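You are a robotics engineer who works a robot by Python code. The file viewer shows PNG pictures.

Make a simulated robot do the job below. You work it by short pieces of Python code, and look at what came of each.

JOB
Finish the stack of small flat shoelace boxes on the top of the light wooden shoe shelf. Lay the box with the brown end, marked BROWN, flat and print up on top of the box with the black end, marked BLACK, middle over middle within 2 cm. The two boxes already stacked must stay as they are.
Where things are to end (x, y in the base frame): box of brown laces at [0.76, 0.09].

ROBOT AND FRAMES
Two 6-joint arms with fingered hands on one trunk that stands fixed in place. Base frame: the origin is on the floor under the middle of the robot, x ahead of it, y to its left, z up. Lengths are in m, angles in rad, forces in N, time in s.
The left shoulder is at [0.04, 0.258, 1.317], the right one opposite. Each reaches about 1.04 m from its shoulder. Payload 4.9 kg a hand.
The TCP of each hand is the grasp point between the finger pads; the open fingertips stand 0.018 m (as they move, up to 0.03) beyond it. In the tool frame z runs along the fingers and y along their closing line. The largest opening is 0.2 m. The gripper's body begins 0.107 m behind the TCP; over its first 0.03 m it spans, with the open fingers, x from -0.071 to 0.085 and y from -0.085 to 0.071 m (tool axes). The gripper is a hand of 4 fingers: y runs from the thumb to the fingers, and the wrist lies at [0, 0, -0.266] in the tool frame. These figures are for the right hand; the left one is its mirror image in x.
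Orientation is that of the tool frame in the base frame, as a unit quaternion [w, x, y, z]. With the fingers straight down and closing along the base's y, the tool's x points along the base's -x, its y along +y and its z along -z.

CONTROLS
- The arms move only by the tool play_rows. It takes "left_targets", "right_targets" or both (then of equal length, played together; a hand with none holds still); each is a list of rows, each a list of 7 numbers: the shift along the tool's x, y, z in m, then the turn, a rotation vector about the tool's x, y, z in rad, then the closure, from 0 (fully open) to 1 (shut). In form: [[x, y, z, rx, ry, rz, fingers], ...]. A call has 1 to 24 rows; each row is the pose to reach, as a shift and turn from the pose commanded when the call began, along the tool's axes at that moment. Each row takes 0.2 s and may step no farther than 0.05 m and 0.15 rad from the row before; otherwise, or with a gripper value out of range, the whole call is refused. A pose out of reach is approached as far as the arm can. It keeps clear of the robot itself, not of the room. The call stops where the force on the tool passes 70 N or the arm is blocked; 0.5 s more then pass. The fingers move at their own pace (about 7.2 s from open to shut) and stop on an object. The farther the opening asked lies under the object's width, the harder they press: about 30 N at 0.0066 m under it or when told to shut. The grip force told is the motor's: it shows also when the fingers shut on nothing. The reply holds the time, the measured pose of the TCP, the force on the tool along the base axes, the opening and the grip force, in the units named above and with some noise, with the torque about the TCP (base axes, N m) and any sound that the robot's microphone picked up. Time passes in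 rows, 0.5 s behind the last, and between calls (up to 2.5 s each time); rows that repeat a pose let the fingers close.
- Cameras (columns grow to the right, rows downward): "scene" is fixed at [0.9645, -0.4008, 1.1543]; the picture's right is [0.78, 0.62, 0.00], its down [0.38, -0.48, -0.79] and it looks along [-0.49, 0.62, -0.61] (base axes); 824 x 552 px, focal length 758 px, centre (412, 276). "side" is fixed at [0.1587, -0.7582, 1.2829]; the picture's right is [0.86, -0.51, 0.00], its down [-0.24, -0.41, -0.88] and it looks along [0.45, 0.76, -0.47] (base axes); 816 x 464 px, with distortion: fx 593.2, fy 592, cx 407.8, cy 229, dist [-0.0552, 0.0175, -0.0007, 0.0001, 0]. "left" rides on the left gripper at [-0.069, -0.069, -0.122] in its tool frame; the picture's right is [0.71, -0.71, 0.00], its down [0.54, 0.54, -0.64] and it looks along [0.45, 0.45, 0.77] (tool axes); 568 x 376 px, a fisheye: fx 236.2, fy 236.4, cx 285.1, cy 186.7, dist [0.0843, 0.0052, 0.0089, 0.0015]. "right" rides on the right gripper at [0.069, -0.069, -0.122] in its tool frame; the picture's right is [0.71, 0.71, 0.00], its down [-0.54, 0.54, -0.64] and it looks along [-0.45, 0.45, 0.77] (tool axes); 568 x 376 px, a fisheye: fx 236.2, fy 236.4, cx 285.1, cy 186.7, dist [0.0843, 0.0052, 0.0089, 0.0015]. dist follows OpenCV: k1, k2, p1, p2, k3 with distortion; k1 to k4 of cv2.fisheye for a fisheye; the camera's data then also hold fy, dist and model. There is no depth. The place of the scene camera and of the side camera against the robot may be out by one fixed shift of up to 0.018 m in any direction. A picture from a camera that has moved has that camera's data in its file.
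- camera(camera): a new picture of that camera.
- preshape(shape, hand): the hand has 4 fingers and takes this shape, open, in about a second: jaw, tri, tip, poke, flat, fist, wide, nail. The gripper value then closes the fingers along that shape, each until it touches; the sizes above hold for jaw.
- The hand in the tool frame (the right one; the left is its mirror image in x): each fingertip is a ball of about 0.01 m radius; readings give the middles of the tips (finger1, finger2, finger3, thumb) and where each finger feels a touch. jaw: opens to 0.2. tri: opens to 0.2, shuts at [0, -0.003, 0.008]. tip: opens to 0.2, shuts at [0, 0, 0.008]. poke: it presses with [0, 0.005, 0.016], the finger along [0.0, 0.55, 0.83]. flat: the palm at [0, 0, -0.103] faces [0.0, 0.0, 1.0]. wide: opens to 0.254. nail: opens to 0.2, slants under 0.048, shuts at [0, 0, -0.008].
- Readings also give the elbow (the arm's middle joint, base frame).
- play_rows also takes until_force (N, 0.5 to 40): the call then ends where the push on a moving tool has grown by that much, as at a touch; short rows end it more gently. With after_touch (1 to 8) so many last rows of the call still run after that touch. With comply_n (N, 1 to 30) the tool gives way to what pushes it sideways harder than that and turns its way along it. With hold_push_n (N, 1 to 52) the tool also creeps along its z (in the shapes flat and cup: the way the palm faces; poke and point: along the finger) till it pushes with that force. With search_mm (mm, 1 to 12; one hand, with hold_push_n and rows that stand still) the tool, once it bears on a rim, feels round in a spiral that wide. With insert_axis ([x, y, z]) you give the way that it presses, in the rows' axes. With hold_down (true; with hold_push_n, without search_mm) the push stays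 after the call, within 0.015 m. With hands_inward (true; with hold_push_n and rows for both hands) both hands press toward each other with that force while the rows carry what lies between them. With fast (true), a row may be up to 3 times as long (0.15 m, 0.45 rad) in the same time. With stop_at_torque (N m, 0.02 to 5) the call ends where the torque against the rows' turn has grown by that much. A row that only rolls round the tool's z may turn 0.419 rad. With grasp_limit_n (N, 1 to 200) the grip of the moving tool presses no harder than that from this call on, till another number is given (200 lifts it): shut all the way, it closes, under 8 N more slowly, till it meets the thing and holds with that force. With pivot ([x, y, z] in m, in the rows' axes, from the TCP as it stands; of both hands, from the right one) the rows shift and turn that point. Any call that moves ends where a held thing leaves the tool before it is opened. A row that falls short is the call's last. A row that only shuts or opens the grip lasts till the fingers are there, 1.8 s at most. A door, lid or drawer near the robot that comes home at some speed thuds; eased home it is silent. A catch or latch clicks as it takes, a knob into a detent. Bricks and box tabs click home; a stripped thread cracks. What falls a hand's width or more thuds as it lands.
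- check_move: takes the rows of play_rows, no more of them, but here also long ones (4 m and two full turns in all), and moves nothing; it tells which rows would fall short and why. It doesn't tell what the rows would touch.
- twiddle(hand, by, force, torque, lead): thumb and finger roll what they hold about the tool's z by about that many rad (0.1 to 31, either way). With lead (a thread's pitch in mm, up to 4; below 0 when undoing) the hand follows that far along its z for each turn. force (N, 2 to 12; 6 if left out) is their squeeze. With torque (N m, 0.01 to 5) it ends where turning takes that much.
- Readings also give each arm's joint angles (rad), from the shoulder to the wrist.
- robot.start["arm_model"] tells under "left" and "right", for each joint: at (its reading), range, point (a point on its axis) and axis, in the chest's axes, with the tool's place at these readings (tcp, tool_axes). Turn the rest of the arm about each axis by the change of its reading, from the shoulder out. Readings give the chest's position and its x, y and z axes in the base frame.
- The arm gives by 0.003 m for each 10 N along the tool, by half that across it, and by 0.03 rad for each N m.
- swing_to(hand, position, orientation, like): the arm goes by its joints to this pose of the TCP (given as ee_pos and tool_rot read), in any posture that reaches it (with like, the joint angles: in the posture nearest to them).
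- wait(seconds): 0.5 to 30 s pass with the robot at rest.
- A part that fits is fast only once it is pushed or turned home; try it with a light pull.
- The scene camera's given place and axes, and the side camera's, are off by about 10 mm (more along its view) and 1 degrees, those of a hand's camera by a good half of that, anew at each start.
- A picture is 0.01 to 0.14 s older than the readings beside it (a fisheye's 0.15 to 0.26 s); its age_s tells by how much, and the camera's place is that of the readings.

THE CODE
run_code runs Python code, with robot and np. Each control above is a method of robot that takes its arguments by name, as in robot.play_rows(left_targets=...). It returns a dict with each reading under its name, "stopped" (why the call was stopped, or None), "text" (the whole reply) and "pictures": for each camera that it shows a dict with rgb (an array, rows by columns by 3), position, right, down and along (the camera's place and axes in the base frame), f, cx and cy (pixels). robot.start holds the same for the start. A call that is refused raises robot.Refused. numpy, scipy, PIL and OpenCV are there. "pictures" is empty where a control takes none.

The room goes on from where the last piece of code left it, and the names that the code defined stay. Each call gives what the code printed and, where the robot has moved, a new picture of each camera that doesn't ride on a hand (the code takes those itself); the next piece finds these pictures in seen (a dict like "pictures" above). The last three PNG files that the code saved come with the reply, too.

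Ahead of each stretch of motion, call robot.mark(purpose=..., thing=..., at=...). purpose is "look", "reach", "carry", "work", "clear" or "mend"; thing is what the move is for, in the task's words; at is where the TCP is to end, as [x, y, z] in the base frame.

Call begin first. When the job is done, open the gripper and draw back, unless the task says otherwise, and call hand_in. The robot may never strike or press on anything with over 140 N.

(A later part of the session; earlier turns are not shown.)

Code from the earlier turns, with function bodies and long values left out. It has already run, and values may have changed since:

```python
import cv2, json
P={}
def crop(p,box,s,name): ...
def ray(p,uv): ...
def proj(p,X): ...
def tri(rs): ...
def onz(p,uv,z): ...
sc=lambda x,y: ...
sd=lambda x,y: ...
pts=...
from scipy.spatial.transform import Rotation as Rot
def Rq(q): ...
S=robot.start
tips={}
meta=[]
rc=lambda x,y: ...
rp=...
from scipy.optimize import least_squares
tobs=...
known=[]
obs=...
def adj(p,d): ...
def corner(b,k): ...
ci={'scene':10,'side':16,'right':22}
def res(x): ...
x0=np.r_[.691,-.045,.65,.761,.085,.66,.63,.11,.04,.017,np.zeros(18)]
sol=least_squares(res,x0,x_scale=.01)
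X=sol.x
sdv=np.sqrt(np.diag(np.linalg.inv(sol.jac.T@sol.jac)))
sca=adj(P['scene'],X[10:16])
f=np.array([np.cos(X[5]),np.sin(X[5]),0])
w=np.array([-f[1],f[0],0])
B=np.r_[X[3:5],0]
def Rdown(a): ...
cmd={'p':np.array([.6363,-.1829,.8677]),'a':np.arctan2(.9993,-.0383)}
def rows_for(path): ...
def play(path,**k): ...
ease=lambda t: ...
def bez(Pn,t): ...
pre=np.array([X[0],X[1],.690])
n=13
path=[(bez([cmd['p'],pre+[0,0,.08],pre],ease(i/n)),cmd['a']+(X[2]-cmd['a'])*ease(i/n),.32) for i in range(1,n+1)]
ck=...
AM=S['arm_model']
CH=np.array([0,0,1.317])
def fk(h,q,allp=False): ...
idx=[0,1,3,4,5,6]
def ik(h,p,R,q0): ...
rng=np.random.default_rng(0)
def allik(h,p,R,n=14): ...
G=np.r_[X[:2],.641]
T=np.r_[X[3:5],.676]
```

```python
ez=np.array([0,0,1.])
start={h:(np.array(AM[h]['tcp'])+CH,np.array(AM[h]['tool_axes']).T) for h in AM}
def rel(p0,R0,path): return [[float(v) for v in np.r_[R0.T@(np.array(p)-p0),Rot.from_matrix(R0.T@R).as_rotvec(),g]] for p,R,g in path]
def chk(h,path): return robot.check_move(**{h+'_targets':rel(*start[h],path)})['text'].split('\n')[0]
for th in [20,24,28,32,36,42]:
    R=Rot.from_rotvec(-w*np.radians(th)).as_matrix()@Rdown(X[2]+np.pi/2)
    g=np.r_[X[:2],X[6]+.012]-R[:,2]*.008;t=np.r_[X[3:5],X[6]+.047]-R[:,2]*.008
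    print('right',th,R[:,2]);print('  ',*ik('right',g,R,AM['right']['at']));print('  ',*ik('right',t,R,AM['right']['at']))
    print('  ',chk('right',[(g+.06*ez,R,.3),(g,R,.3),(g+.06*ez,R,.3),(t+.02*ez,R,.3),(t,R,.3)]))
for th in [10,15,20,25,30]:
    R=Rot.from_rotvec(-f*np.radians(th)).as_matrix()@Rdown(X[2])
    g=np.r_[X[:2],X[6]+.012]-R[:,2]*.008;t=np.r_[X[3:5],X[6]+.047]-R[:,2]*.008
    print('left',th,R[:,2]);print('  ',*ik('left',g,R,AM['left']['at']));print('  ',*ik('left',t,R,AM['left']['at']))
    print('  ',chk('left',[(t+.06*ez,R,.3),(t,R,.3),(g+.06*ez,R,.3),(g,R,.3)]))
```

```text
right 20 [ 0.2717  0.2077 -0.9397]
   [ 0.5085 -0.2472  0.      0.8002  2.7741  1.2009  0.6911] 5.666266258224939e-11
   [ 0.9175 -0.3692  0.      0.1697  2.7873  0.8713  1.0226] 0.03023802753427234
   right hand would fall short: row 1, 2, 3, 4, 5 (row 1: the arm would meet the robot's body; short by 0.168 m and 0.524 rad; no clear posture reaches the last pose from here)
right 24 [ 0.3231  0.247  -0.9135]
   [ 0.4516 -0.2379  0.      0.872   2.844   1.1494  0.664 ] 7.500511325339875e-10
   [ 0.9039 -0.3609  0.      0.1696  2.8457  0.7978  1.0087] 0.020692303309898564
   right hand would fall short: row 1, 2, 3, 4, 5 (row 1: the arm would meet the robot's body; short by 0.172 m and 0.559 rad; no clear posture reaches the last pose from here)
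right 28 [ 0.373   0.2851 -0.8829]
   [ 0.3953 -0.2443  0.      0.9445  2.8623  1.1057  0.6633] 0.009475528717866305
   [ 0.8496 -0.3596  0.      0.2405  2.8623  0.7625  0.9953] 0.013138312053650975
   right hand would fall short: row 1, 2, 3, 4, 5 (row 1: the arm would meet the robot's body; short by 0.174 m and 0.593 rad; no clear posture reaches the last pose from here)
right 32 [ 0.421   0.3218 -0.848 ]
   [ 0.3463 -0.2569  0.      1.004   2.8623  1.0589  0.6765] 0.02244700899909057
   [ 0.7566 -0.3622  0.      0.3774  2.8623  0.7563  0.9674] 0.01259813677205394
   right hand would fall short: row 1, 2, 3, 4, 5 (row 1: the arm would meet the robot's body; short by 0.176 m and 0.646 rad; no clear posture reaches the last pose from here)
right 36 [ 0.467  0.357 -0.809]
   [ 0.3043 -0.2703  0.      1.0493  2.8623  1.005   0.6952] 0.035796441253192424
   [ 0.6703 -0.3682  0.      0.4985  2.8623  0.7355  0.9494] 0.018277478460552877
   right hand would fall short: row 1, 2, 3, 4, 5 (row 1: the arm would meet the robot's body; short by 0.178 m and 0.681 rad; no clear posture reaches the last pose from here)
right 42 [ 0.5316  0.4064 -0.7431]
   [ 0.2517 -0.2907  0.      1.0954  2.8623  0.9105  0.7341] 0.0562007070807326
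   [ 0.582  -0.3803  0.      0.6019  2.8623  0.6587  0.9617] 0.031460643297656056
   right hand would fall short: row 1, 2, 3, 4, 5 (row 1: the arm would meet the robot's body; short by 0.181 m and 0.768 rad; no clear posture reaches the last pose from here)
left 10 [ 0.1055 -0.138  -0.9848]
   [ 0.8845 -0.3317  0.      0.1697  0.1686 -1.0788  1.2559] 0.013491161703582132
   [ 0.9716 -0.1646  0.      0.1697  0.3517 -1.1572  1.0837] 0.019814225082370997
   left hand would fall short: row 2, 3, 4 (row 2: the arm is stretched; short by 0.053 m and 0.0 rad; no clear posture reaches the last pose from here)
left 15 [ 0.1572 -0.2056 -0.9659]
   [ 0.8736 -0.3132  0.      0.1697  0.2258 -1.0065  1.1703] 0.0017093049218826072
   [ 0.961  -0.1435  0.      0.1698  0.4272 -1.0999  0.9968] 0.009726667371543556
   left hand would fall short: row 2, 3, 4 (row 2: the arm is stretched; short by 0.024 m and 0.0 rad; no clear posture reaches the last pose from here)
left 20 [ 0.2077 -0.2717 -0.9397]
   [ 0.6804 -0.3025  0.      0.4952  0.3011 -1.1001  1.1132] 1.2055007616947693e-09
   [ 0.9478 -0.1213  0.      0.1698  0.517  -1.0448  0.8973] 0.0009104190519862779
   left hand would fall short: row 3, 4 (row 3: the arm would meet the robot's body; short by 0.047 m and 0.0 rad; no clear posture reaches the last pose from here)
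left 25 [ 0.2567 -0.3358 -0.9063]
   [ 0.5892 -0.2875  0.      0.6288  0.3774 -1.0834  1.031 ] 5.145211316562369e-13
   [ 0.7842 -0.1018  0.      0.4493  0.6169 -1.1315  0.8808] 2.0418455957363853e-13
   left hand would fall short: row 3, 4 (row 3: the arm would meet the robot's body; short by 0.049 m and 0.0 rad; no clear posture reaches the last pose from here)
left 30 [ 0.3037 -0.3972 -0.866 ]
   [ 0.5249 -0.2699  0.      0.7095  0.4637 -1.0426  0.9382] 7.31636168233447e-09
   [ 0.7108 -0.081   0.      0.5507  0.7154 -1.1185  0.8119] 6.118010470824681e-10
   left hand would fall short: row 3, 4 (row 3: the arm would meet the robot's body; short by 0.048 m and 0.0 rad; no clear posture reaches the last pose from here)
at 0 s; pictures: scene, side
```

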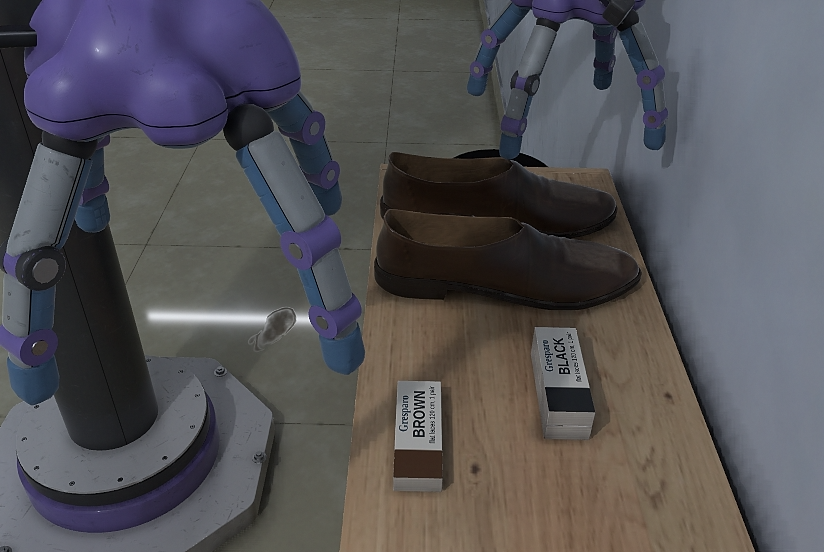

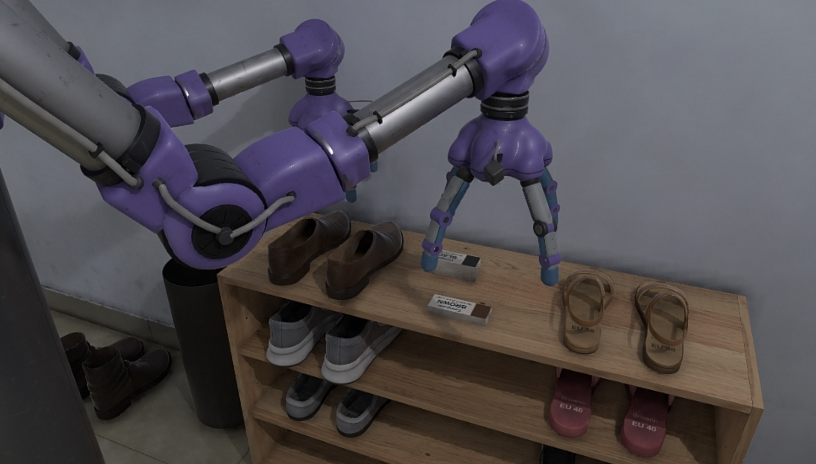

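```python
for h in ['right','left']:
    for q1,q4 in [(.53,1.41),(.6,.8),(.85,.25),(1.0,.3),(.3,1.0),(1.2,1.0)]:
        out=[]
        for q2 in [-.16,-.19,-.22,-.25,-.28,-.31,-.35,-.39]:
            q0=np.array(AM[h]['at']);q=q0.copy();q[0]=q1;q[3]=q4;q[1]=q2
            qm=q.copy();qm[1]=max(q0[1],-.1)
            qs=[q0+(qm-q0)*s for s in (.33,.66,1)]+[qm+(q-qm)*s for s in (.5,1)]
            t=chk(h,[(*fk(h,qq),.3) for qq in qs])
            out.append((q2,'ok' if 'fall short' not in t else t[t.find('(')+1:t.find('(')+75]))
            if 'fall short' in t: break
        print(h,q1,q4,out[-2:],fk(h,q)[0])
```

```text
right 0.53 1.41 [(-0.22, 'ok'), (-0.25, "row 5: the arm would meet the robot's body; short by 0.011 m and 0.017 rad")] [ 0.6299 -0.1221  0.8722]
right 0.6 0.8 [(-0.25, 'ok'), (-0.28, "row 5: the arm would meet the robot's body; short by 0.024 m and 0.035 rad")] [ 0.5145 -0.0779  0.7205]
right 0.85 0.25 [(-0.31, 'ok'), (-0.35, "row 5: the arm would meet the robot's body; short by 0.029 m and 0.035 rad")] [ 0.4595 -0.0418  0.7337]
right 1.0 0.3 [(-0.35, 'ok'), (-0.39, "row 5: the arm would meet the robot's body; short by 0.005 m and 0.0 rad; ")] [ 0.5513 -0.0105  0.8186]
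right 0.3 1.0 [(-0.16, 'ok'), (-0.19, "row 5: the arm would meet the robot's body; short by 0.024 m and 0.035 rad")] [ 0.3941 -0.1493  0.6299]
right 1.2 1.0 [(-0.35, 'ok'), (-0.39, "row 5: the arm would meet the robot's body; short by 0.003 m and 0.0 rad; ")] [ 0.7641 -0.0003  1.1806]
left 0.53 1.41 [(-0.22, 'ok'), (-0.25, "row 5: the arm would meet the robot's body; short by 0.014 m and 0.017 rad")] [0.6589 0.0431 0.8919]
left 0.6 0.8 [(-0.25, 'ok'), (-0.28, "row 5: the arm would meet the robot's body; short by 0.024 m and 0.035 rad")] [ 0.5365 -0.0057  0.7215]
left 0.85 0.25 [(-0.31, 'ok'), (-0.35, "row 5: the arm would meet the robot's body; short by 0.041 m and 0.052 rad")] [ 0.4659 -0.044   0.7255]
left 1.0 0.3 [(-0.31, 'ok'), (-0.35, "row 5: the arm would meet the robot's body; short by 0.004 m and 0.0 rad; ")] [ 0.5677 -0.0472  0.808 ]
left 0.3 1.0 [(-0.16, 'ok'), (-0.19, "row 5: the arm would meet the robot's body; short by 0.026 m and 0.035 rad")] [0.4225 0.068  0.6233]
left 1.2 1.0 [(-0.35, 'ok'), (-0.39, 'ok')] [ 0.7716 -0.0824  1.2047]
at 0 s; pictures: scene, side
```

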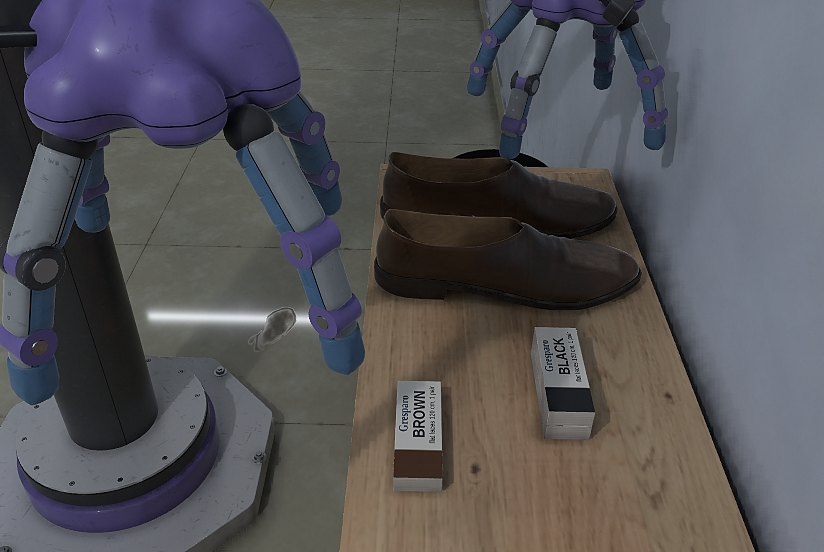

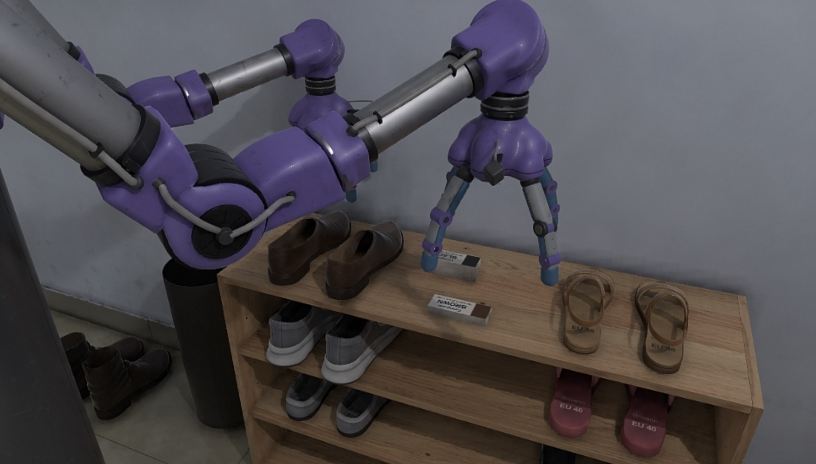

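```python
def rod(a,t):
    K=np.array([[0,-a[2],a[1]],[a[2],0,-a[0]],[-a[1],a[0],0]]);return np.eye(3)+np.sin(t)*K+(1-np.cos(t))*K@K
MM={h:dict(ax=[np.array(AM[h]['axis'][i])/np.linalg.norm(AM[h]['axis'][i]) for i in idx],pt=[np.array(AM[h]['point'][i]) for i in idx],at=np.array(AM[h]['at'])[idx],rg=np.array(AM[h]['range'])[idx],tcp=np.array(AM[h]['tcp']),R=Rot.from_matrix(np.array(AM[h]['tool_axes']).T).as_matrix()) for h in AM}
def fkj(h,v):
    m=MM[h];R=np.eye(3);t=np.zeros(3);A=[];Q=[]
    for i in range(6):
        A.append(R@m['ax'][i]);Q.append(R@m['pt'][i]+t)
        Ri=rod(m['ax'][i],v[i]-m['at'][i]);t=t+R@(m['pt'][i]-Ri@m['pt'][i]);R=R@Ri
    p=R@m['tcp']+t;A=np.array(A);Q=np.array(Q)
    return p+CH,R@m['R'],np.vstack([np.cross(A,p-Q).T,.3*A.T])
def ik2(h,p,R,v0,it=30):
    v=np.array(v0,float);rg=MM[h]['rg'].copy();rg[2,0]=.2
    for k in range(it):
        a,b,J=fkj(h,v);e=np.r_[p-a,.3*cv2.Rodrigues(R@b.T)[0].ravel()]
        if np.linalg.norm(e)<1e-4: break
        d=J.T@np.linalg.solve(J@J.T+1e-5*np.eye(6),e);d*=min(1,.4/np.abs(d).max())
        v=np.clip(v+d,rg[:,0],rg[:,1])
    return v,np.linalg.norm(e)
marg=lambda v:v[1]-(-.085-.275*v[0])
seeds={'left':[[.6,-.2,.7,.4,-1.1,1],[.6,-.2,.7,-2.6,1.1,-1.5]],'right':[[.6,-.2,.7,2.6,1.1,.7],[.6,-.2,.7,-.4,-1.1,-1.5]]}
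def Rlean(az,th,a):  # wrist leans toward azimuth az by th; a = heading of tool y before the lean
    return rod(np.array([-np.sin(az),np.cos(az),0]),th)@Rdown(a)
Gc=np.r_[X[:2],X[6]+.012];Tc=np.r_[X[3:5],X[6]+.047]
def best(h,p,R):
    o=[]
    for s in seeds[h]:
        for roll in (0,np.pi):
            v,e=ik2(h,p,R@rod(ez,roll),s,20)
            if e<5e-4: o.append(marg(v));break
    return max(o) if o else None
import time;t0=time.time()
fm=lambda m:'  --' if m is None else '%4d'%round(m*100)
ths=[10,15,20,25,30,35,40,50,60]
for h,azs in [('left',[90,105,115,127.5,140]),('right',[217.5,230,240,255,270,307.5])]:
    print(h,ths)
    for az in azs:
        s=''
        for th in ths:
            R=Rlean(np.radians(az),np.radians(th),1.6)
            s+=fm(best(h,Gc-.008*R[:,2],R))+fm(best(h,Tc-.008*R[:,2],R))+' |'
        print('%6.1f'%az,s)
print(time.time()-t0)
# finger geometry, right finger3 in the tool's x-z plane
p0,R0=start['right']
for nme,uv in dict(base=(248,122),k1=(311,241),k2=(335,315),tip=(344,354)).items():
    o,d=ray(sca,uv);s_=((p0-o)@R0[:,1])/(d@R0[:,1]);print(nme,R0.T@(o+s_*d-p0))
```

```text
left [10, 15, 20, 25, 30, 35, 40, 50, 60]
  90.0   --  -- |  --  -- |  --  -- |  --  -- |  --  -- |  --  -- |  --  -- |  --  -- |  --  -- |
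 105.0   --  -- |  --  -- |  --  -- |  --  -- |  --  -- |  --  -- |  --  -- |  --  -- |  --  -- |
 115.0   --  -- |  --  -- |  --  -- |   2  -- |   3  -- |   4  -- |   6  -- |  11  -- |  --  -- |
 127.5   --  -- |  --  -- |  -3  -- |  -4  20 |  -4  20 |  -4  21 |  -2  22 |   1  25 |   5  29 |
 140.0   --  -- |  -4  -- |  -8  15 | -10  14 | -10  13 | -11  14 | -10  14 |  -8  16 |  -5  18 |
right [10, 15, 20, 25, 30, 35, 40, 50, 60]
 217.5    2  -- |  -1  -- |  -2  -- |  -3  -- |  -3  -- |  -3  -3 |  -2  -6 |   0  -7 |   3  -4 |
 230.0    5  -- |   3  -- |   2  -- |   2  -- |   3  -- |   4  -- |   5  -- |   8  -- |  12  -- |
 240.0    8  -- |   6  -- |   6  -- |   6  -- |   8  -- |   9  -- |  11  -- |  15  -- |  20  -- |
 255.0   --  -- |  --  -- |  12  -- |  14  -- |  16  -- |  18  -- |  21  -- |  --  -- |  --  -- |
 270.0   --  -- |  --  -- |  --  -- |  --  -- |  --  -- |  --  -- |  --  -- |  --  -- |  --  -- |
 307.5   --  -- |  --  -- |  --  -- |  --  -- |  --  -- |  --  -- |  --  -- |  --  -- |  --  -- |
1.763740062713623
base [-0.0589  0.     -0.1121]
k1 [-0.0938 -0.     -0.0584]
k2 [-0.1066 -0.     -0.0172]
tip [-0.1112  0.      0.0078]
at 0 s; pictures: none, as the robot has not moved
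```

```python
def Rhand(az,th,lat=0):
    # thumb + finger3 are the lower pair; wrist leans toward az by th, and sideways (toward the wall) by lat
    az,th,lat=np.radians([az,th,lat])
    R=Rlean(az,th,az-np.radians(135))
    return rod(np.array([np.cos(az),np.sin(az),0]),lat)@R
rr=.0424;PM=np.array([rr/2,-rr/2,.008])
R=Rhand(127.5,35,3);print(R@[rr,0,.008]-R@PM,R@[0,-rr,.008]-R@PM,R@[-.069,-.069,-.122],-R[:,2]@f,-R[:,2]@w)
def ev(c,R):
    v,e=ik2('left',c-R@PM,R,[.6,-.2,.7,.4,-1.1,0],30)
    return '   --    ' if e>5e-4 else '%3d e%.2f'%(round(marg(v)*100),v[2])
ths=[30,35,40,45,50,55,60]
for off in [0,.012]:
  for lat in [0,2]:
    print('off',off,'lat',lat,ths)
    for az in [119,122,125,127.5,130]:
        print('%6.1f'%az,' | '.join(ev(Gc+off*w,Rhand(az,th,lat))+ev(Tc+off*w,Rhand(az,th,lat)) for th in ths))
crop(P['scene'],(360,130,660,330),4,'a.png');crop(P['side'],(255,195,425,315),7,'b.png')
```

```text
[ 0.0238  0.0182 -0.0016] [-0.0238 -0.0182  0.0016] [-0.1158 -0.0006  0.1049] 0.041830734727962414 0.5736532486267641
off 0 lat 0 [30, 35, 40, 45, 50, 55, 60]
 119.0   0 e0.51   --     |   0 e0.60 26 e0.27 |   1 e0.65 26 e0.36 |   2 e0.67 28 e0.38 |   4 e0.66 30 e0.33 |   6 e0.63   --     |   9 e0.56   --    
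 122.0  -2 e0.55 24 e0.20 |  -2 e0.64 23 e0.41 |  -1 e0.69 24 e0.48 |   1 e0.72 25 e0.50 |   2 e0.72 27 e0.48 |   4 e0.69 29 e0.42 |   6 e0.64 32 e0.24
 125.0  -3 e0.59 21 e0.37 |  -3 e0.68 21 e0.50 |  -2 e0.73 22 e0.56 |  -1 e0.76 23 e0.58 |   0 e0.76 24 e0.58 |   2 e0.74 26 e0.54 |   4 e0.70 28 e0.46
 127.5  -4 e0.62 20 e0.44 |  -4 e0.71 20 e0.55 |  -4 e0.76 20 e0.61 |  -3 e0.79 21 e0.64 |  -2 e0.80 23 e0.64 |   0 e0.78 24 e0.61 |   2 e0.74 26 e0.55
 130.0  -5 e0.64 18 e0.49 |  -6 e0.73 18 e0.60 |  -5 e0.79 19 e0.66 |  -4 e0.82 20 e0.69 |  -3 e0.83 21 e0.69 |  -2 e0.81 22 e0.67 |   0 e0.78 24 e0.63
off 0 lat 2 [30, 35, 40, 45, 50, 55, 60]
 119.0   2 e0.42   --     |   2 e0.54   --     |   3 e0.60   --     |   4 e0.62   --     |   6 e0.62   --     |   8 e0.58   --     |  10 e0.51   --    
 122.0   1 e0.48   --     |   0 e0.59   --     |   1 e0.65 26 e0.36 |   2 e0.68 27 e0.40 |   4 e0.68 29 e0.39 |   5 e0.66 31 e0.30 |   8 e0.60   --    
 125.0  -1 e0.53   --     |  -1 e0.64 23 e0.39 |  -1 e0.70 24 e0.48 |   0 e0.73 25 e0.51 |   2 e0.73 26 e0.51 |   3 e0.71 28 e0.47 |   5 e0.67 30 e0.38
 127.5  -2 e0.57 23 e0.29 |  -3 e0.67 22 e0.47 |  -2 e0.73 22 e0.55 |  -1 e0.76 23 e0.58 |   0 e0.77 24 e0.59 |   1 e0.76 26 e0.56 |   3 e0.72 27 e0.50
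 130.0  -3 e0.60 21 e0.39 |  -4 e0.70 20 e0.53 |  -4 e0.76 21 e0.60 |  -3 e0.79 21 e0.64 |  -2 e0.80 22 e0.65 |   0 e0.79 24 e0.63 |   1 e0.76 25 e0.58
off 0.012 lat 0 [30, 35, 40, 45, 50, 55, 60]
 119.0  -1 e0.62 24 e0.35 |  -1 e0.69 24 e0.45 |   1 e0.73 25 e0.49 |   2 e0.74 27 e0.50 |   4 e0.73 29 e0.46 |   6 e0.70 31 e0.38 |   9 e0.64   --    
 122.0  -3 e0.65 22 e0.44 |  -2 e0.72 22 e0.53 |  -1 e0.77 23 e0.57 |   0 e0.78 25 e0.58 |   2 e0.78 27 e0.57 |   4 e0.75 29 e0.52 |   6 e0.70 31 e0.41
 125.0  -4 e0.68 20 e0.51 |  -4 e0.76 21 e0.59 |  -3 e0.80 22 e0.64 |  -1 e0.82 23 e0.65 |   0 e0.82 25 e0.65 |   2 e0.80 26 e0.61 |   4 e0.76 28 e0.54
 127.5  -5 e0.71 19 e0.55 |  -5 e0.78 19 e0.63 |  -4 e0.83 20 e0.68 |  -3 e0.85 22 e0.71 |  -2 e0.85 23 e0.70 |   0 e0.84 24 e0.68 |   2 e0.80 26 e0.62
 130.0  -6 e0.73 18 e0.59 |  -6 e0.80 18 e0.67 |  -6 e0.85 19 e0.72 |  -5 e0.88 20 e0.75 |  -3 e0.88 21 e0.75 |  -2 e0.87 23 e0.73 |   0 e0.83 24 e0.68
off 0.012 lat 2 [30, 35, 40, 45, 50, 55, 60]
 119.0   1 e0.55   --     |   1 e0.63 27 e0.30 |   2 e0.68 28 e0.38 |   4 e0.70 29 e0.40 |   6 e0.69 31 e0.35 |   8 e0.66   --     |  10 e0.60   --    
 122.0  -1 e0.60 25 e0.28 |   0 e0.68 25 e0.43 |   1 e0.73 25 e0.49 |   2 e0.75 27 e0.51 |   4 e0.75 28 e0.50 |   5 e0.72 30 e0.44 |   7 e0.67 33 e0.31
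 125.0  -2 e0.64 23 e0.40 |  -2 e0.72 23 e0.52 |  -1 e0.77 23 e0.57 |   0 e0.79 25 e0.60 |   2 e0.79 26 e0.59 |   3 e0.78 28 e0.56 |   5 e0.73 29 e0.49
 127.5  -3 e0.66 21 e0.47 |  -3 e0.74 21 e0.57 |  -2 e0.80 22 e0.63 |  -1 e0.82 23 e0.66 |   0 e0.83 24 e0.66 |   1 e0.81 26 e0.63 |   3 e0.78 27 e0.58
 130.0  -4 e0.69 20 e0.52 |  -4 e0.77 20 e0.62 |  -4 e0.82 21 e0.67 |  -3 e0.85 22 e0.71 |  -2 e0.86 23 e0.71 |   0 e0.85 24 e0.69 |   1 e0.81 25 e0.65
at 0 s; pictures: a.png, b.png
```

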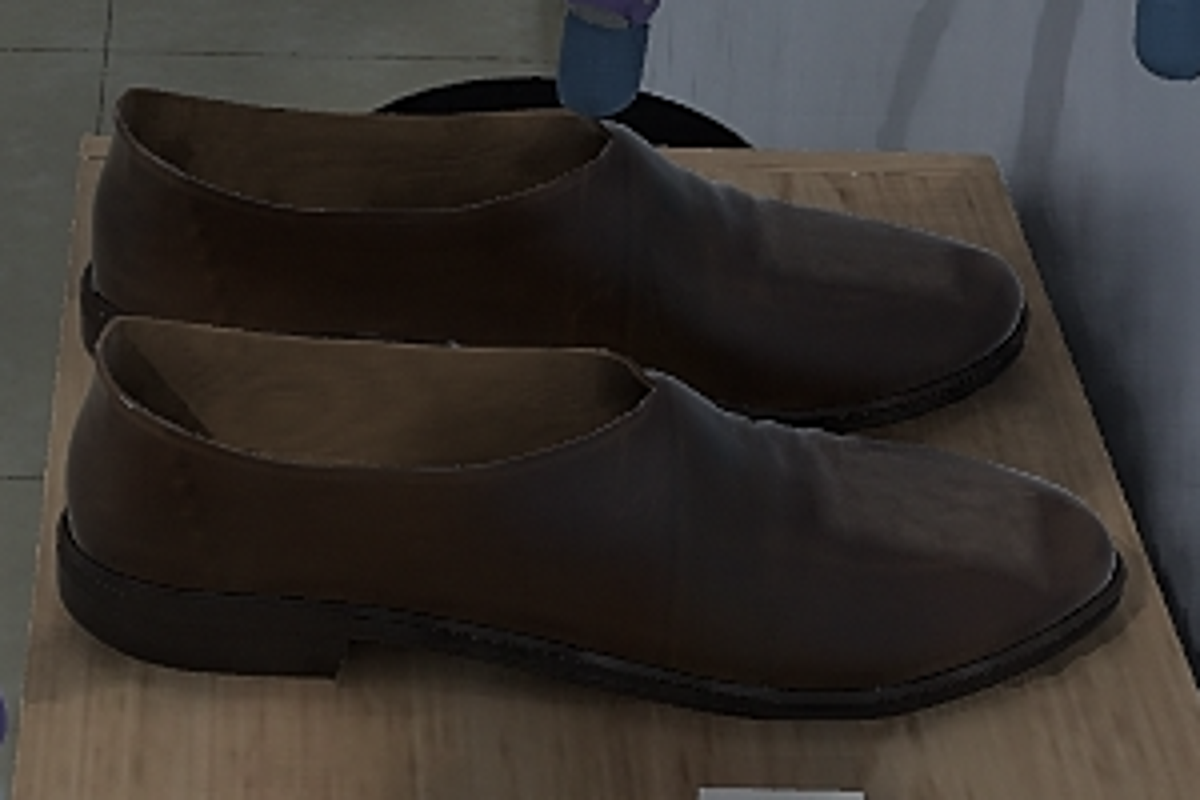

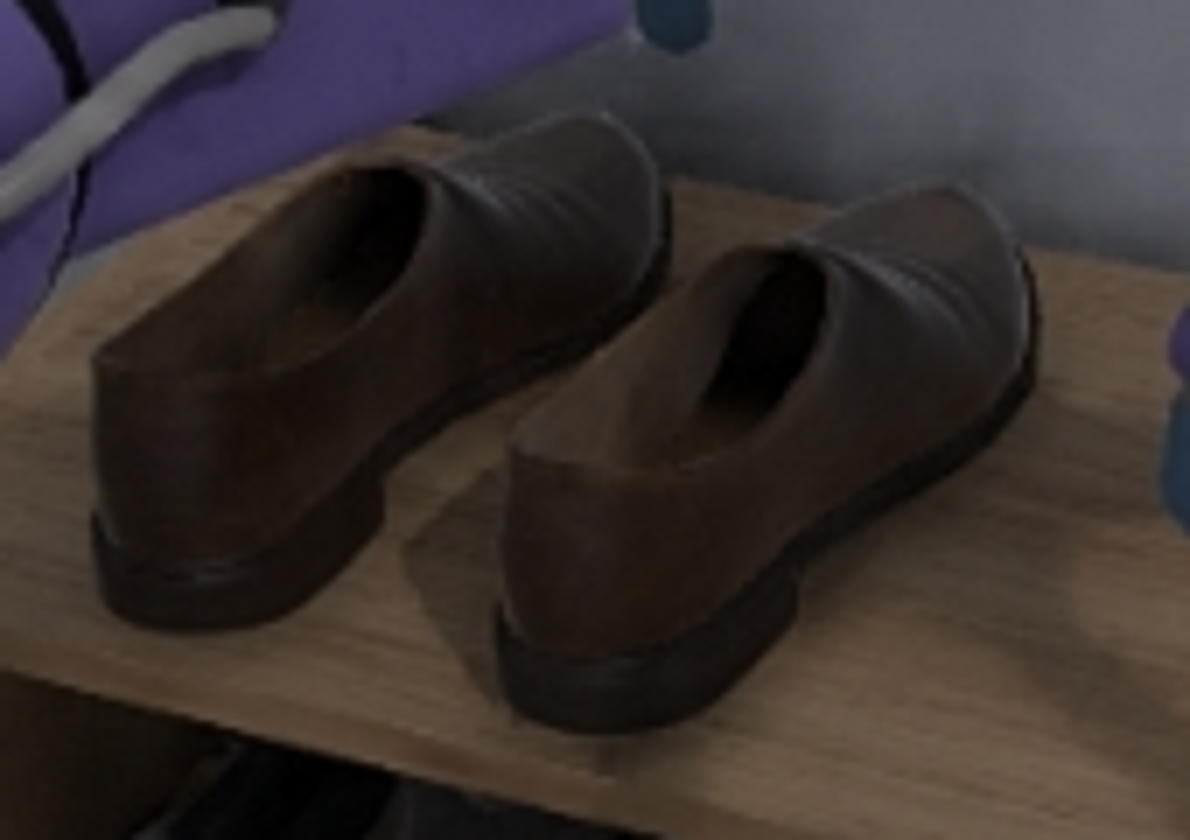

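```python
sda=adj(P['side'],X[16:22])
for nme,a,b in [('heeltop',(100,345),(516,447)),('tongue',(652,375),(815,252))]:
    p,_=tri([ray(sca,(360+a[0]/4,130+a[1]/4)),ray(sda,(255+b[0]/7,195+b[1]/7))]);print(nme,(p-B)@f,(p-B)@w,p[2])
pm=lambda r:np.array([r/2,-r/2,.008])
for az,th,lat in [(124,38,1.5),(122,38,1.5),(121,38,1.5),(120,38,1.5),(119,38,1.5),(122,32,1.5),(121,32,1.5),(120,32,1.5),(121,28,1.5),(123,28,1.5),(122,42,1.5),(121,42,1.5),(120,42,1.5)]:
    R=Rhand(az,th,lat);g=Gc-R@PM;t=Tc-R@PM
    a=chk('left',[(g+.10*ez+.10*w,R,.5),(g+.04*ez+.01*w,R,.5),(g,R,.5),(g-.004*ez,R,.5),(g+.05*ez,R,.5)])
    b=chk('left',[(t+.10*ez+.10*w,R,.5),(t+.03*ez,R,.5),(t,R,.5),(t-.004*ez,R,.5)])
    print(az,th,lat,ev(Gc,R),ev(Tc,R),'\n   G',a[:150],'\n   T',b[:150])
```

```text
heeltop -0.16983090045740343 0.1830927428780326 0.7010889551489741
tongue -0.025322382417713007 0.1664374108211882 0.6974767448185584
124 38 1.5  -1 e0.67  24 e0.45 
   G left hand would fall short: row 1, 2, 3, 4, 5 (row 1: the arm would meet the robot's body; short by 0.063 m and 0.384 rad; no clear posture reaches th 
   T every row is in reach
122 38 1.5   0 e0.64  25 e0.37 
   G left hand would fall short: row 1, 2, 3, 4, 5 (row 1: the arm would meet the robot's body; short by 0.053 m and 0.332 rad; no clear posture reaches th 
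   T every row is in reach
121 38 1.5   1 e0.63  26 e0.32 
   G left hand would fall short: row 1, 2, 3, 4, 5 (row 1: the arm would meet the robot's body; short by 0.047 m and 0.279 rad; no clear posture reaches th 
   T every row is in reach
120 38 1.5   1 e0.61  28 e0.22 
   G left hand would fall short: row 1, 2, 3, 4, 5 (row 1: the arm would meet the robot's body; short by 0.041 m and 0.262 rad; no clear posture reaches th 
   T every row is in reach
119 38 1.5   2 e0.59    --     
   G left hand would fall short: row 1, 2, 3, 4, 5 (row 1: the arm would meet the robot's body; short by 0.038 m and 0.244 rad; no clear posture reaches th 
   T every row is in reach
122 32 1.5   0 e0.55    --     
   G left hand would fall short: row 1, 2, 3, 4, 5 (row 1: the arm would meet the robot's body; short by 0.09 m and 0.541 rad; no clear posture reaches the 
   T every row is in reach
121 32 1.5   0 e0.53    --     
   G left hand would fall short: row 1, 2, 3, 4, 5 (row 1: the arm would meet the robot's body; short by 0.087 m and 0.524 rad; no clear posture reaches th 
   T every row is in reach
120 32 1.5   1 e0.52    --     
   G left hand would fall short: row 1, 2, 3, 4, 5 (row 1: the arm would meet the robot's body; short by 0.084 m and 0.506 rad; no clear posture reaches th 
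   T left hand would fall short: row 4 (row 4: the arm is stretched; short by 0.004 m and 0.0 rad; no clear posture reaches the last pose from here)
121 28 1.5   1 e0.42    --     
   G left hand would fall short: row 1, 2, 3, 4, 5 (row 1: the arm would meet the robot's body; short by 0.105 m and 0.628 rad; no clear posture reaches th 
   T left hand would fall short: row 3, 4 (row 3: the arm is stretched; short by 0.007 m and 0.0 rad; no clear posture reaches the last pose from here)
123 28 1.5   0 e0.46    --     
   G left hand would fall short: row 1, 2, 3, 4, 5 (row 1: the arm would meet the robot's body; short by 0.109 m and 0.646 rad; no clear posture reaches th 
   T left hand would fall short: row 4 (row 4: the arm is stretched; short by 0.005 m and 0.0 rad; no clear posture reaches the last pose from here)
122 42 1.5   1 e0.68  26 e0.42 
   G left hand would fall short: row 1, 2, 3, 4, 5 (row 1: the arm would meet the robot's body; short by 0.012 m and 0.07 rad; no clear posture reaches the 
   T every row is in reach
121 42 1.5   2 e0.66  27 e0.37 
   G left hand would fall short: row 1, 2, 3, 4, 5 (row 1: the arm would meet the robot's body; short by 0.005 m and 0.035 rad; no clear posture reaches th 
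   T every row is in reach
120 42 1.5   2 e0.64  28 e0.31 
   G left hand would fall short: row 2, 3, 4, 5 (row 2: the arm would meet the robot's body; short by 0.104 m and 0.0 rad; no clear posture reaches the las 
   T every row is in reach
at 0 s; pictures: scene, side
```

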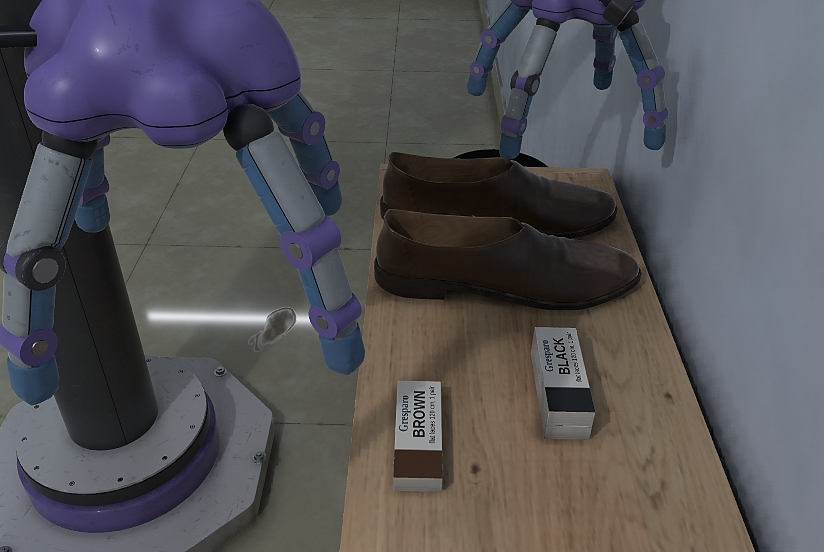

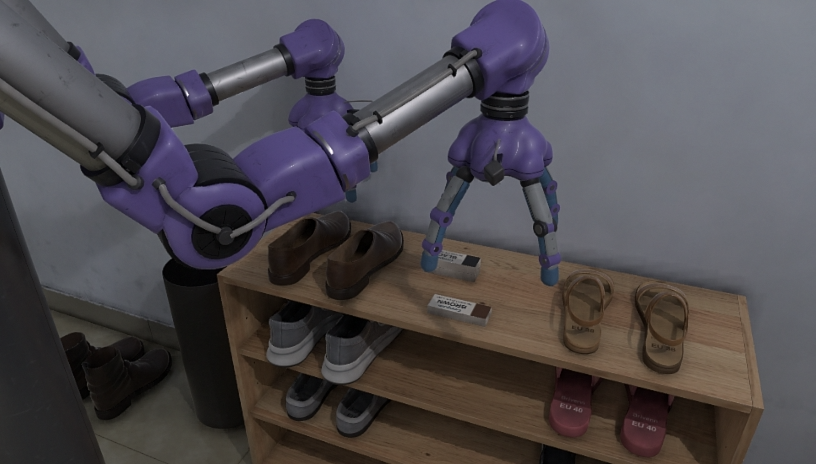

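```python
def mv(c,R):
    v,e=ik2('left',c-R@PM,R,[.6,-.2,.7,.4,-1.1,0],30);return v,marg(v)
R=Rhand(121,38,1.5)
for d in [0*ez,.03*ez,.03*w,.03*f]: print(d,*mv(Gc+d,R))
import re
def flimit(R,dz=0):
    ds=[.06,.04,.03]+list(np.arange(.024,-.031,-.003))
    path=[(Tc+.05*ez-R@PM,R,.5)]+[(Gc+dz*ez+d*f-R@PM,R,.5) for d in ds]
    t=chk('left',path)
    if 'fall short' not in t: return ds[-1],'',None
    k=int(re.search(r'row (\d+)',t).group(1))
    return (round(ds[k-3],3) if k>2 else None),t[t.find('(')+1:t.find('(')+45],mv(Gc+dz*ez+ds[max(k-3,0)]*f,R)[0][:3]
for az,th,lat in [(124,38,1.5),(121,38,1.5),(119,38,1.5),(117,38,1.5),(121,32,1.5),(118,32,1.5),(121,26,1.5),(118,26,1.5),(121,23,1.5),(121,42,1.5),(119,42,1.5),(124,50,1.5)]:
    R=Rhand(az,th,lat);print(az,th,lat,flimit(R),flimit(R,.025))
```

```text
[0. 0. 0.] [ 0.5802 -0.236   0.6264  0.7196 -1.0181 -0.1022] 0.008589652461757802
[0.   0.   0.03] [ 0.5225 -0.2502  0.796   0.7024 -1.1423 -0.0036] -0.02147628827084036
[-0.0182  0.0238  0.    ] [ 0.4707 -0.2149  0.8081  0.7428 -1.1161 -0.0676] -0.00047477058284975393
[0.0238 0.0182 0.    ] [ 0.7192 -0.1993  0.4034  0.7902 -0.936  -0.2028] 0.08350985700565486
124 38 1.5 (np.float64(0.003), "row 13: the arm would meet the robot's body;", array([ 0.5601, -0.2411,  0.6572])) (np.float64(0.015), "row 9: the arm would meet the robot's body; ", array([ 0.5497, -0.2374,  0.7443]))
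121 38 1.5 (None, 'row 2: the arm is stretched; short by 0.017 ', array([ 0.9678, -0.1672,  0.2   ])) (np.float64(0.006), "row 12: the arm would meet the robot's body;", array([ 0.5485, -0.2399,  0.7452]))
119 38 1.5 (None, 'row 2: the arm is stretched; short by 0.022 ', array([ 0.9896, -0.16  ,  0.2   ])) (np.float64(0.003), "row 13: the arm would meet the robot's body;", array([ 0.5579, -0.2379,  0.7309]))
117 38 1.5 (None, 'row 2: the arm is stretched; short by 0.036 ', array([ 0.613 , -0.1731,  0.6741])) (np.float64(-0.003), "row 15: the arm would meet the robot's body;", array([ 0.5584, -0.24  ,  0.7294]))
121 32 1.5 (None, 'row 2: the arm is stretched; short by 0.039 ', array([ 0.8527, -0.1925,  0.6   ])) (np.float64(0.009), "row 11: the arm would meet the robot's body;", array([ 0.6234, -0.2612,  0.6532]))
118 32 1.5 (None, 'row 2: the arm is stretched; short by 0.049 ', array([ 0.8783, -0.1905,  0.6   ])) (None, 'row 2: the arm is stretched; short by 0.01 m', array([ 0.8847, -0.1913,  0.2298]))
121 26 1.5 (None, 'row 2: the arm is stretched; short by 0.072 ', array([ 0.628 , -0.242 ,  0.7656])) (None, 'row 2: the arm is stretched; short by 0.039 ', array([ 0.857 , -0.2242,  0.6   ]))
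118 26 1.5 (None, 'row 2: the arm is stretched; short by 0.085 ', array([ 0.6387, -0.2377,  0.752 ])) (None, 'row 2: the arm is stretched; short by 0.051 ', array([ 0.9452, -0.2227,  0.6   ]))
121 23 1.5 (None, 'row 2: the arm is stretched; short by 0.094 ', array([ 0.6502, -0.2562,  0.733 ])) (None, 'row 2: the arm is stretched; short by 0.071 ', array([ 0.9397, -0.2322,  0.2   ]))
121 42 1.5 (None, 'row 2: the arm is stretched; short by 0.007 ', array([ 0.8155, -0.1495,  0.224 ])) (np.float64(0.003), "row 13: the arm would meet the robot's body;", array([ 0.5066, -0.226 ,  0.7876]))
119 42 1.5 (None, 'row 2: the arm is stretched; short by 0.015 ', array([ 0.7381, -0.1474,  0.6   ])) (np.float64(-0.003), "row 15: the arm would meet the robot's body;", array([ 0.5082, -0.2272,  0.7845]))
124 50 1.5 (np.float64(-0.009), "row 17: the arm would meet the robot's body;", array([ 0.4386, -0.205 ,  0.763 ])) (np.float64(0.003), "row 13: the arm would meet the robot's body;", array([ 0.4285, -0.2009,  0.8491]))
at 0 s; pictures: scene, side
```

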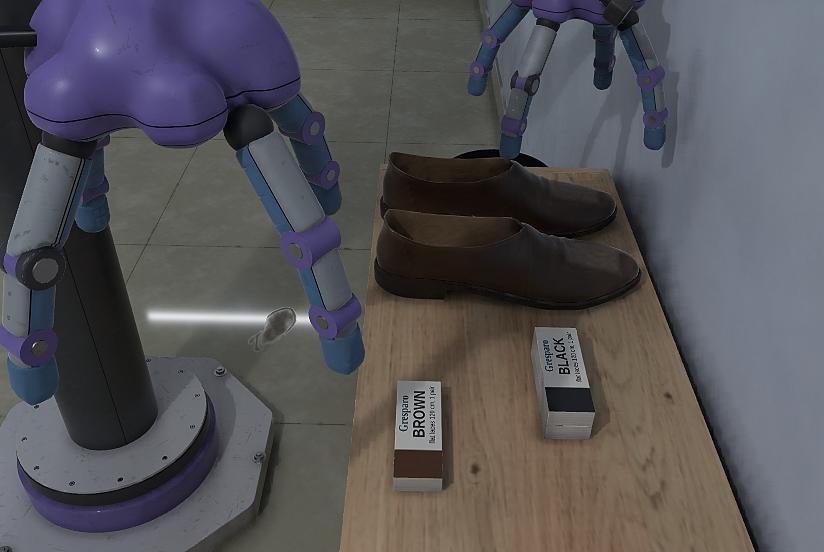

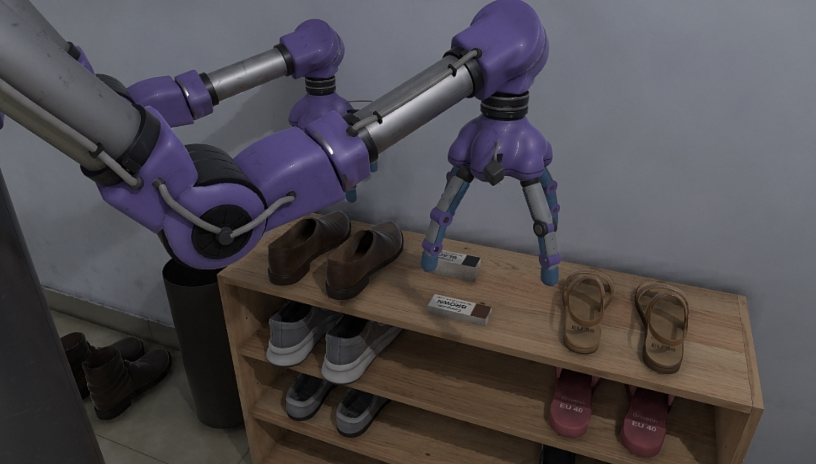

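```python
from scipy.spatial.transform import Slerp
def spheres(p,R,r):
    o=[]
    s=(r-.045)/.065
    for u in [(1,0),(0,1),(-1,0),(0,-1)]:
        for rad,z,sr in [(r,.008,.012),(.062+.045*s,-.012,.015),(.078+.016*s,-.055,.017),(.06,-.13,.027)]:
            o.append((p+R@[u[0]*rad,u[1]*rad,z],sr))
    o+=[(p+R@[-.069,-.069,-.125],.022),(p+R@[0,0,-.17],.065),(p+R@[0,0,-.29],.075)]
    return o
obst={'shoes':([-.19,.125,.6],[.12,.37,.703]),'wall':([.128,-2,0],[1,2,3]),'stack':([-.02,-.055,.6],[.02,.055,.657]),'brown':([-.151,-.114,.6],[-.111,-.004,.639])}
def clear(p,R,r):
    out={}
    for k,(lo,hi) in obst.items():
        m=9
        for c,sr in spheres(p,R,r):
            q=np.array([(c-B)@f,(c-B)@w,c[2]]);m=min(m,np.linalg.norm(q-np.clip(q,lo,hi))-sr)
        out[k]=round(float(m),3)
    out['right']=round(float(min(np.linalg.norm(c-t)-sr-.015 for c,sr in spheres(p,R,r) for t in tips['right'])),3)
    return out
clo=lambda r:1-(2*r-.02)/.2
r_pre=.0545
Rp=Rhand(121,38,5.5);pp=Gc+.028*ez-Rp@pm(r_pre)
p0=np.array([.5997,.3335,.7803]);R0=MM['left']['R']
sl=Slerp([0,1],Rot.from_matrix([R0,Rp]));n=24
path=[];v=MM['left']['at']
for i in range(1,n+1):
    s=ease(i/n)
    p=bez([p0,p0+[.02,-.12,.015],pp+[0,.10,.075],pp],s);R=sl(s).as_matrix()
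    path.append((p,R,clo(r_pre)))
    v,e=ik2('left',p,R,v);print(i,p,round(marg(v),3),v.round(2),clear(p,R,max(r_pre,.11-.1*i*.2/7.2)))
print(robot.check_move(left_targets=rel(p0,R0,path))['text'])
```

```text
1 [0.6    0.332  0.7805] 0.349 [ 0.37  0.16  1.43  0.97 -2.26  2.39] {'shoes': 0.057, 'wall': 0.007, 'stack': 0.176, 'brown': 0.242, 'right': 0.279}
2 [0.6008 0.3273 0.781 ] 0.34 [ 0.37  0.15  1.44  0.96 -2.25  2.37] {'shoes': 0.057, 'wall': 0.012, 'stack': 0.176, 'brown': 0.242, 'right': 0.276}
3 [0.6023 0.3196 0.7818] 0.325 [ 0.36  0.14  1.45  0.95 -2.24  2.33] {'shoes': 0.056, 'wall': 0.02, 'stack': 0.175, 'brown': 0.239, 'right': 0.271}
4 [0.6046 0.3087 0.7827] 0.305 [ 0.35  0.12  1.47  0.92 -2.22  2.27] {'shoes': 0.055, 'wall': 0.029, 'stack': 0.174, 'brown': 0.234, 'right': 0.263}
5 [0.6079 0.2948 0.7835] 0.278 [ 0.34  0.1   1.49  0.89 -2.19  2.19] {'shoes': 0.053, 'wall': 0.04, 'stack': 0.171, 'brown': 0.228, 'right': 0.252}
6 [0.6123 0.2779 0.784 ] 0.247 [ 0.33  0.07  1.5   0.86 -2.15  2.1 ] {'shoes': 0.051, 'wall': 0.043, 'stack': 0.163, 'brown': 0.219, 'right': 0.238}
7 [0.6179 0.2582 0.784 ] 0.211 [ 0.32  0.04  1.51  0.81 -2.1   1.99] {'shoes': 0.048, 'wall': 0.047, 'stack': 0.15, 'brown': 0.209, 'right': 0.223}
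8 [0.6248 0.236  0.7832] 0.172 [ 0.32  0.    1.52  0.77 -2.04  1.87] {'shoes': 0.044, 'wall': 0.052, 'stack': 0.138, 'brown': 0.197, 'right': 0.201}
9 [0.6327 0.2116 0.7815] 0.133 [ 0.31 -0.04  1.51  0.73 -1.98  1.74] {'shoes': 0.039, 'wall': 0.059, 'stack': 0.13, 'brown': 0.183, 'right': 0.178}
10 [0.6415 0.1856 0.7786] 0.094 [ 0.31 -0.08  1.49  0.69 -1.91  1.6 ] {'shoes': 0.033, 'wall': 0.066, 'stack': 0.125, 'brown': 0.168, 'right': 0.154}
11 [0.6509 0.1584 0.7746] 0.06 [ 0.32 -0.11  1.47  0.65 -1.83  1.45] {'shoes': 0.027, 'wall': 0.074, 'stack': 0.124, 'brown': 0.152, 'right': 0.131}
12 [0.6604 0.1309 0.7694] 0.03 [ 0.32 -0.14  1.43  0.63 -1.75  1.3 ] {'shoes': 0.019, 'wall': 0.084, 'stack': 0.105, 'brown': 0.135, 'right': 0.109}
13 [0.6696 0.1037 0.763 ] 0.007 [ 0.34 -0.17  1.38  0.61 -1.67  1.14] {'shoes': 0.012, 'wall': 0.093, 'stack': 0.093, 'brown': 0.117, 'right': 0.089}
14 [0.6782 0.0773 0.7556] -0.009 [ 0.36 -0.19  1.31  0.61 -1.6   0.99] {'shoes': 0.016, 'wall': 0.103, 'stack': 0.072, 'brown': 0.1, 'right': 0.07}
15 [0.6859 0.0525 0.7474] -0.019 [ 0.38 -0.21  1.25  0.62 -1.53  0.85] {'shoes': 0.029, 'wall': 0.113, 'stack': 0.056, 'brown': 0.083, 'right': 0.054}
16 [0.6922 0.0296 0.7386] -0.023 [ 0.4  -0.22  1.17  0.63 -1.46  0.7 ] {'shoes': 0.041, 'wall': 0.124, 'stack': 0.051, 'brown': 0.069, 'right': 0.042}
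17 [0.6973 0.0092 0.7297] -0.022 [ 0.43 -0.23  1.09  0.65 -1.39  0.57] {'shoes': 0.053, 'wall': 0.135, 'stack': 0.049, 'brown': 0.058, 'right': 0.034}
18 [ 0.701  -0.0086  0.7209] -0.019 [ 0.47 -0.23  1.01  0.67 -1.34  0.44] {'shoes': 0.068, 'wall': 0.144, 'stack': 0.045, 'brown': 0.047, 'right': 0.031}
19 [ 0.7034 -0.0235  0.7127] -0.013 [ 0.5  -0.23  0.93  0.69 -1.29  0.32] {'shoes': 0.083, 'wall': 0.144, 'stack': 0.044, 'brown': 0.038, 'right': 0.028}
20 [ 0.7049 -0.0356  0.7054] -0.005 [ 0.53 -0.24  0.85  0.72 -1.25  0.22] {'shoes': 0.085, 'wall': 0.143, 'stack': 0.044, 'brown': 0.03, 'right': 0.023}
21 [ 0.7057 -0.0449  0.6993] 0.002 [ 0.56 -0.24  0.78  0.74 -1.21  0.13] {'shoes': 0.087, 'wall': 0.143, 'stack': 0.044, 'brown': 0.023, 'right': 0.02}
22 [ 0.706  -0.0515  0.6947] 0.008 [ 0.58 -0.24  0.73  0.76 -1.18  0.07] {'shoes': 0.089, 'wall': 0.143, 'stack': 0.043, 'brown': 0.018, 'right': 0.019}
23 [ 0.706  -0.0554  0.6919] 0.013 [ 0.6  -0.24  0.69  0.77 -1.16  0.03] {'shoes': 0.089, 'wall': 0.143, 'stack': 0.042, 'brown': 0.015, 'right': 0.019}
24 [ 0.706  -0.0566  0.6909] 0.014 [ 0.6  -0.24  0.68  0.77 -1.16  0.01] {'shoes': 0.088, 'wall': 0.143, 'stack': 0.041, 'brown': 0.014, 'right': 0.019}
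left hand would fall short: row 13, 14, 15, 16, 17, 18, 19, 20, 21, 22, 23, 24 (row 13: the arm would meet the robot's body; short by 0.005 m and 0.017 rad; another posture of the arm reaches the last pose)
left fingertips at the last pose, as now bent (base frame): [[0.677, -0.151, 0.74], [0.81, -0.072, 0.725], [0.739, 0.029, 0.629], [0.606, -0.051, 0.644]]
at 0 s; pictures: scene, side
```

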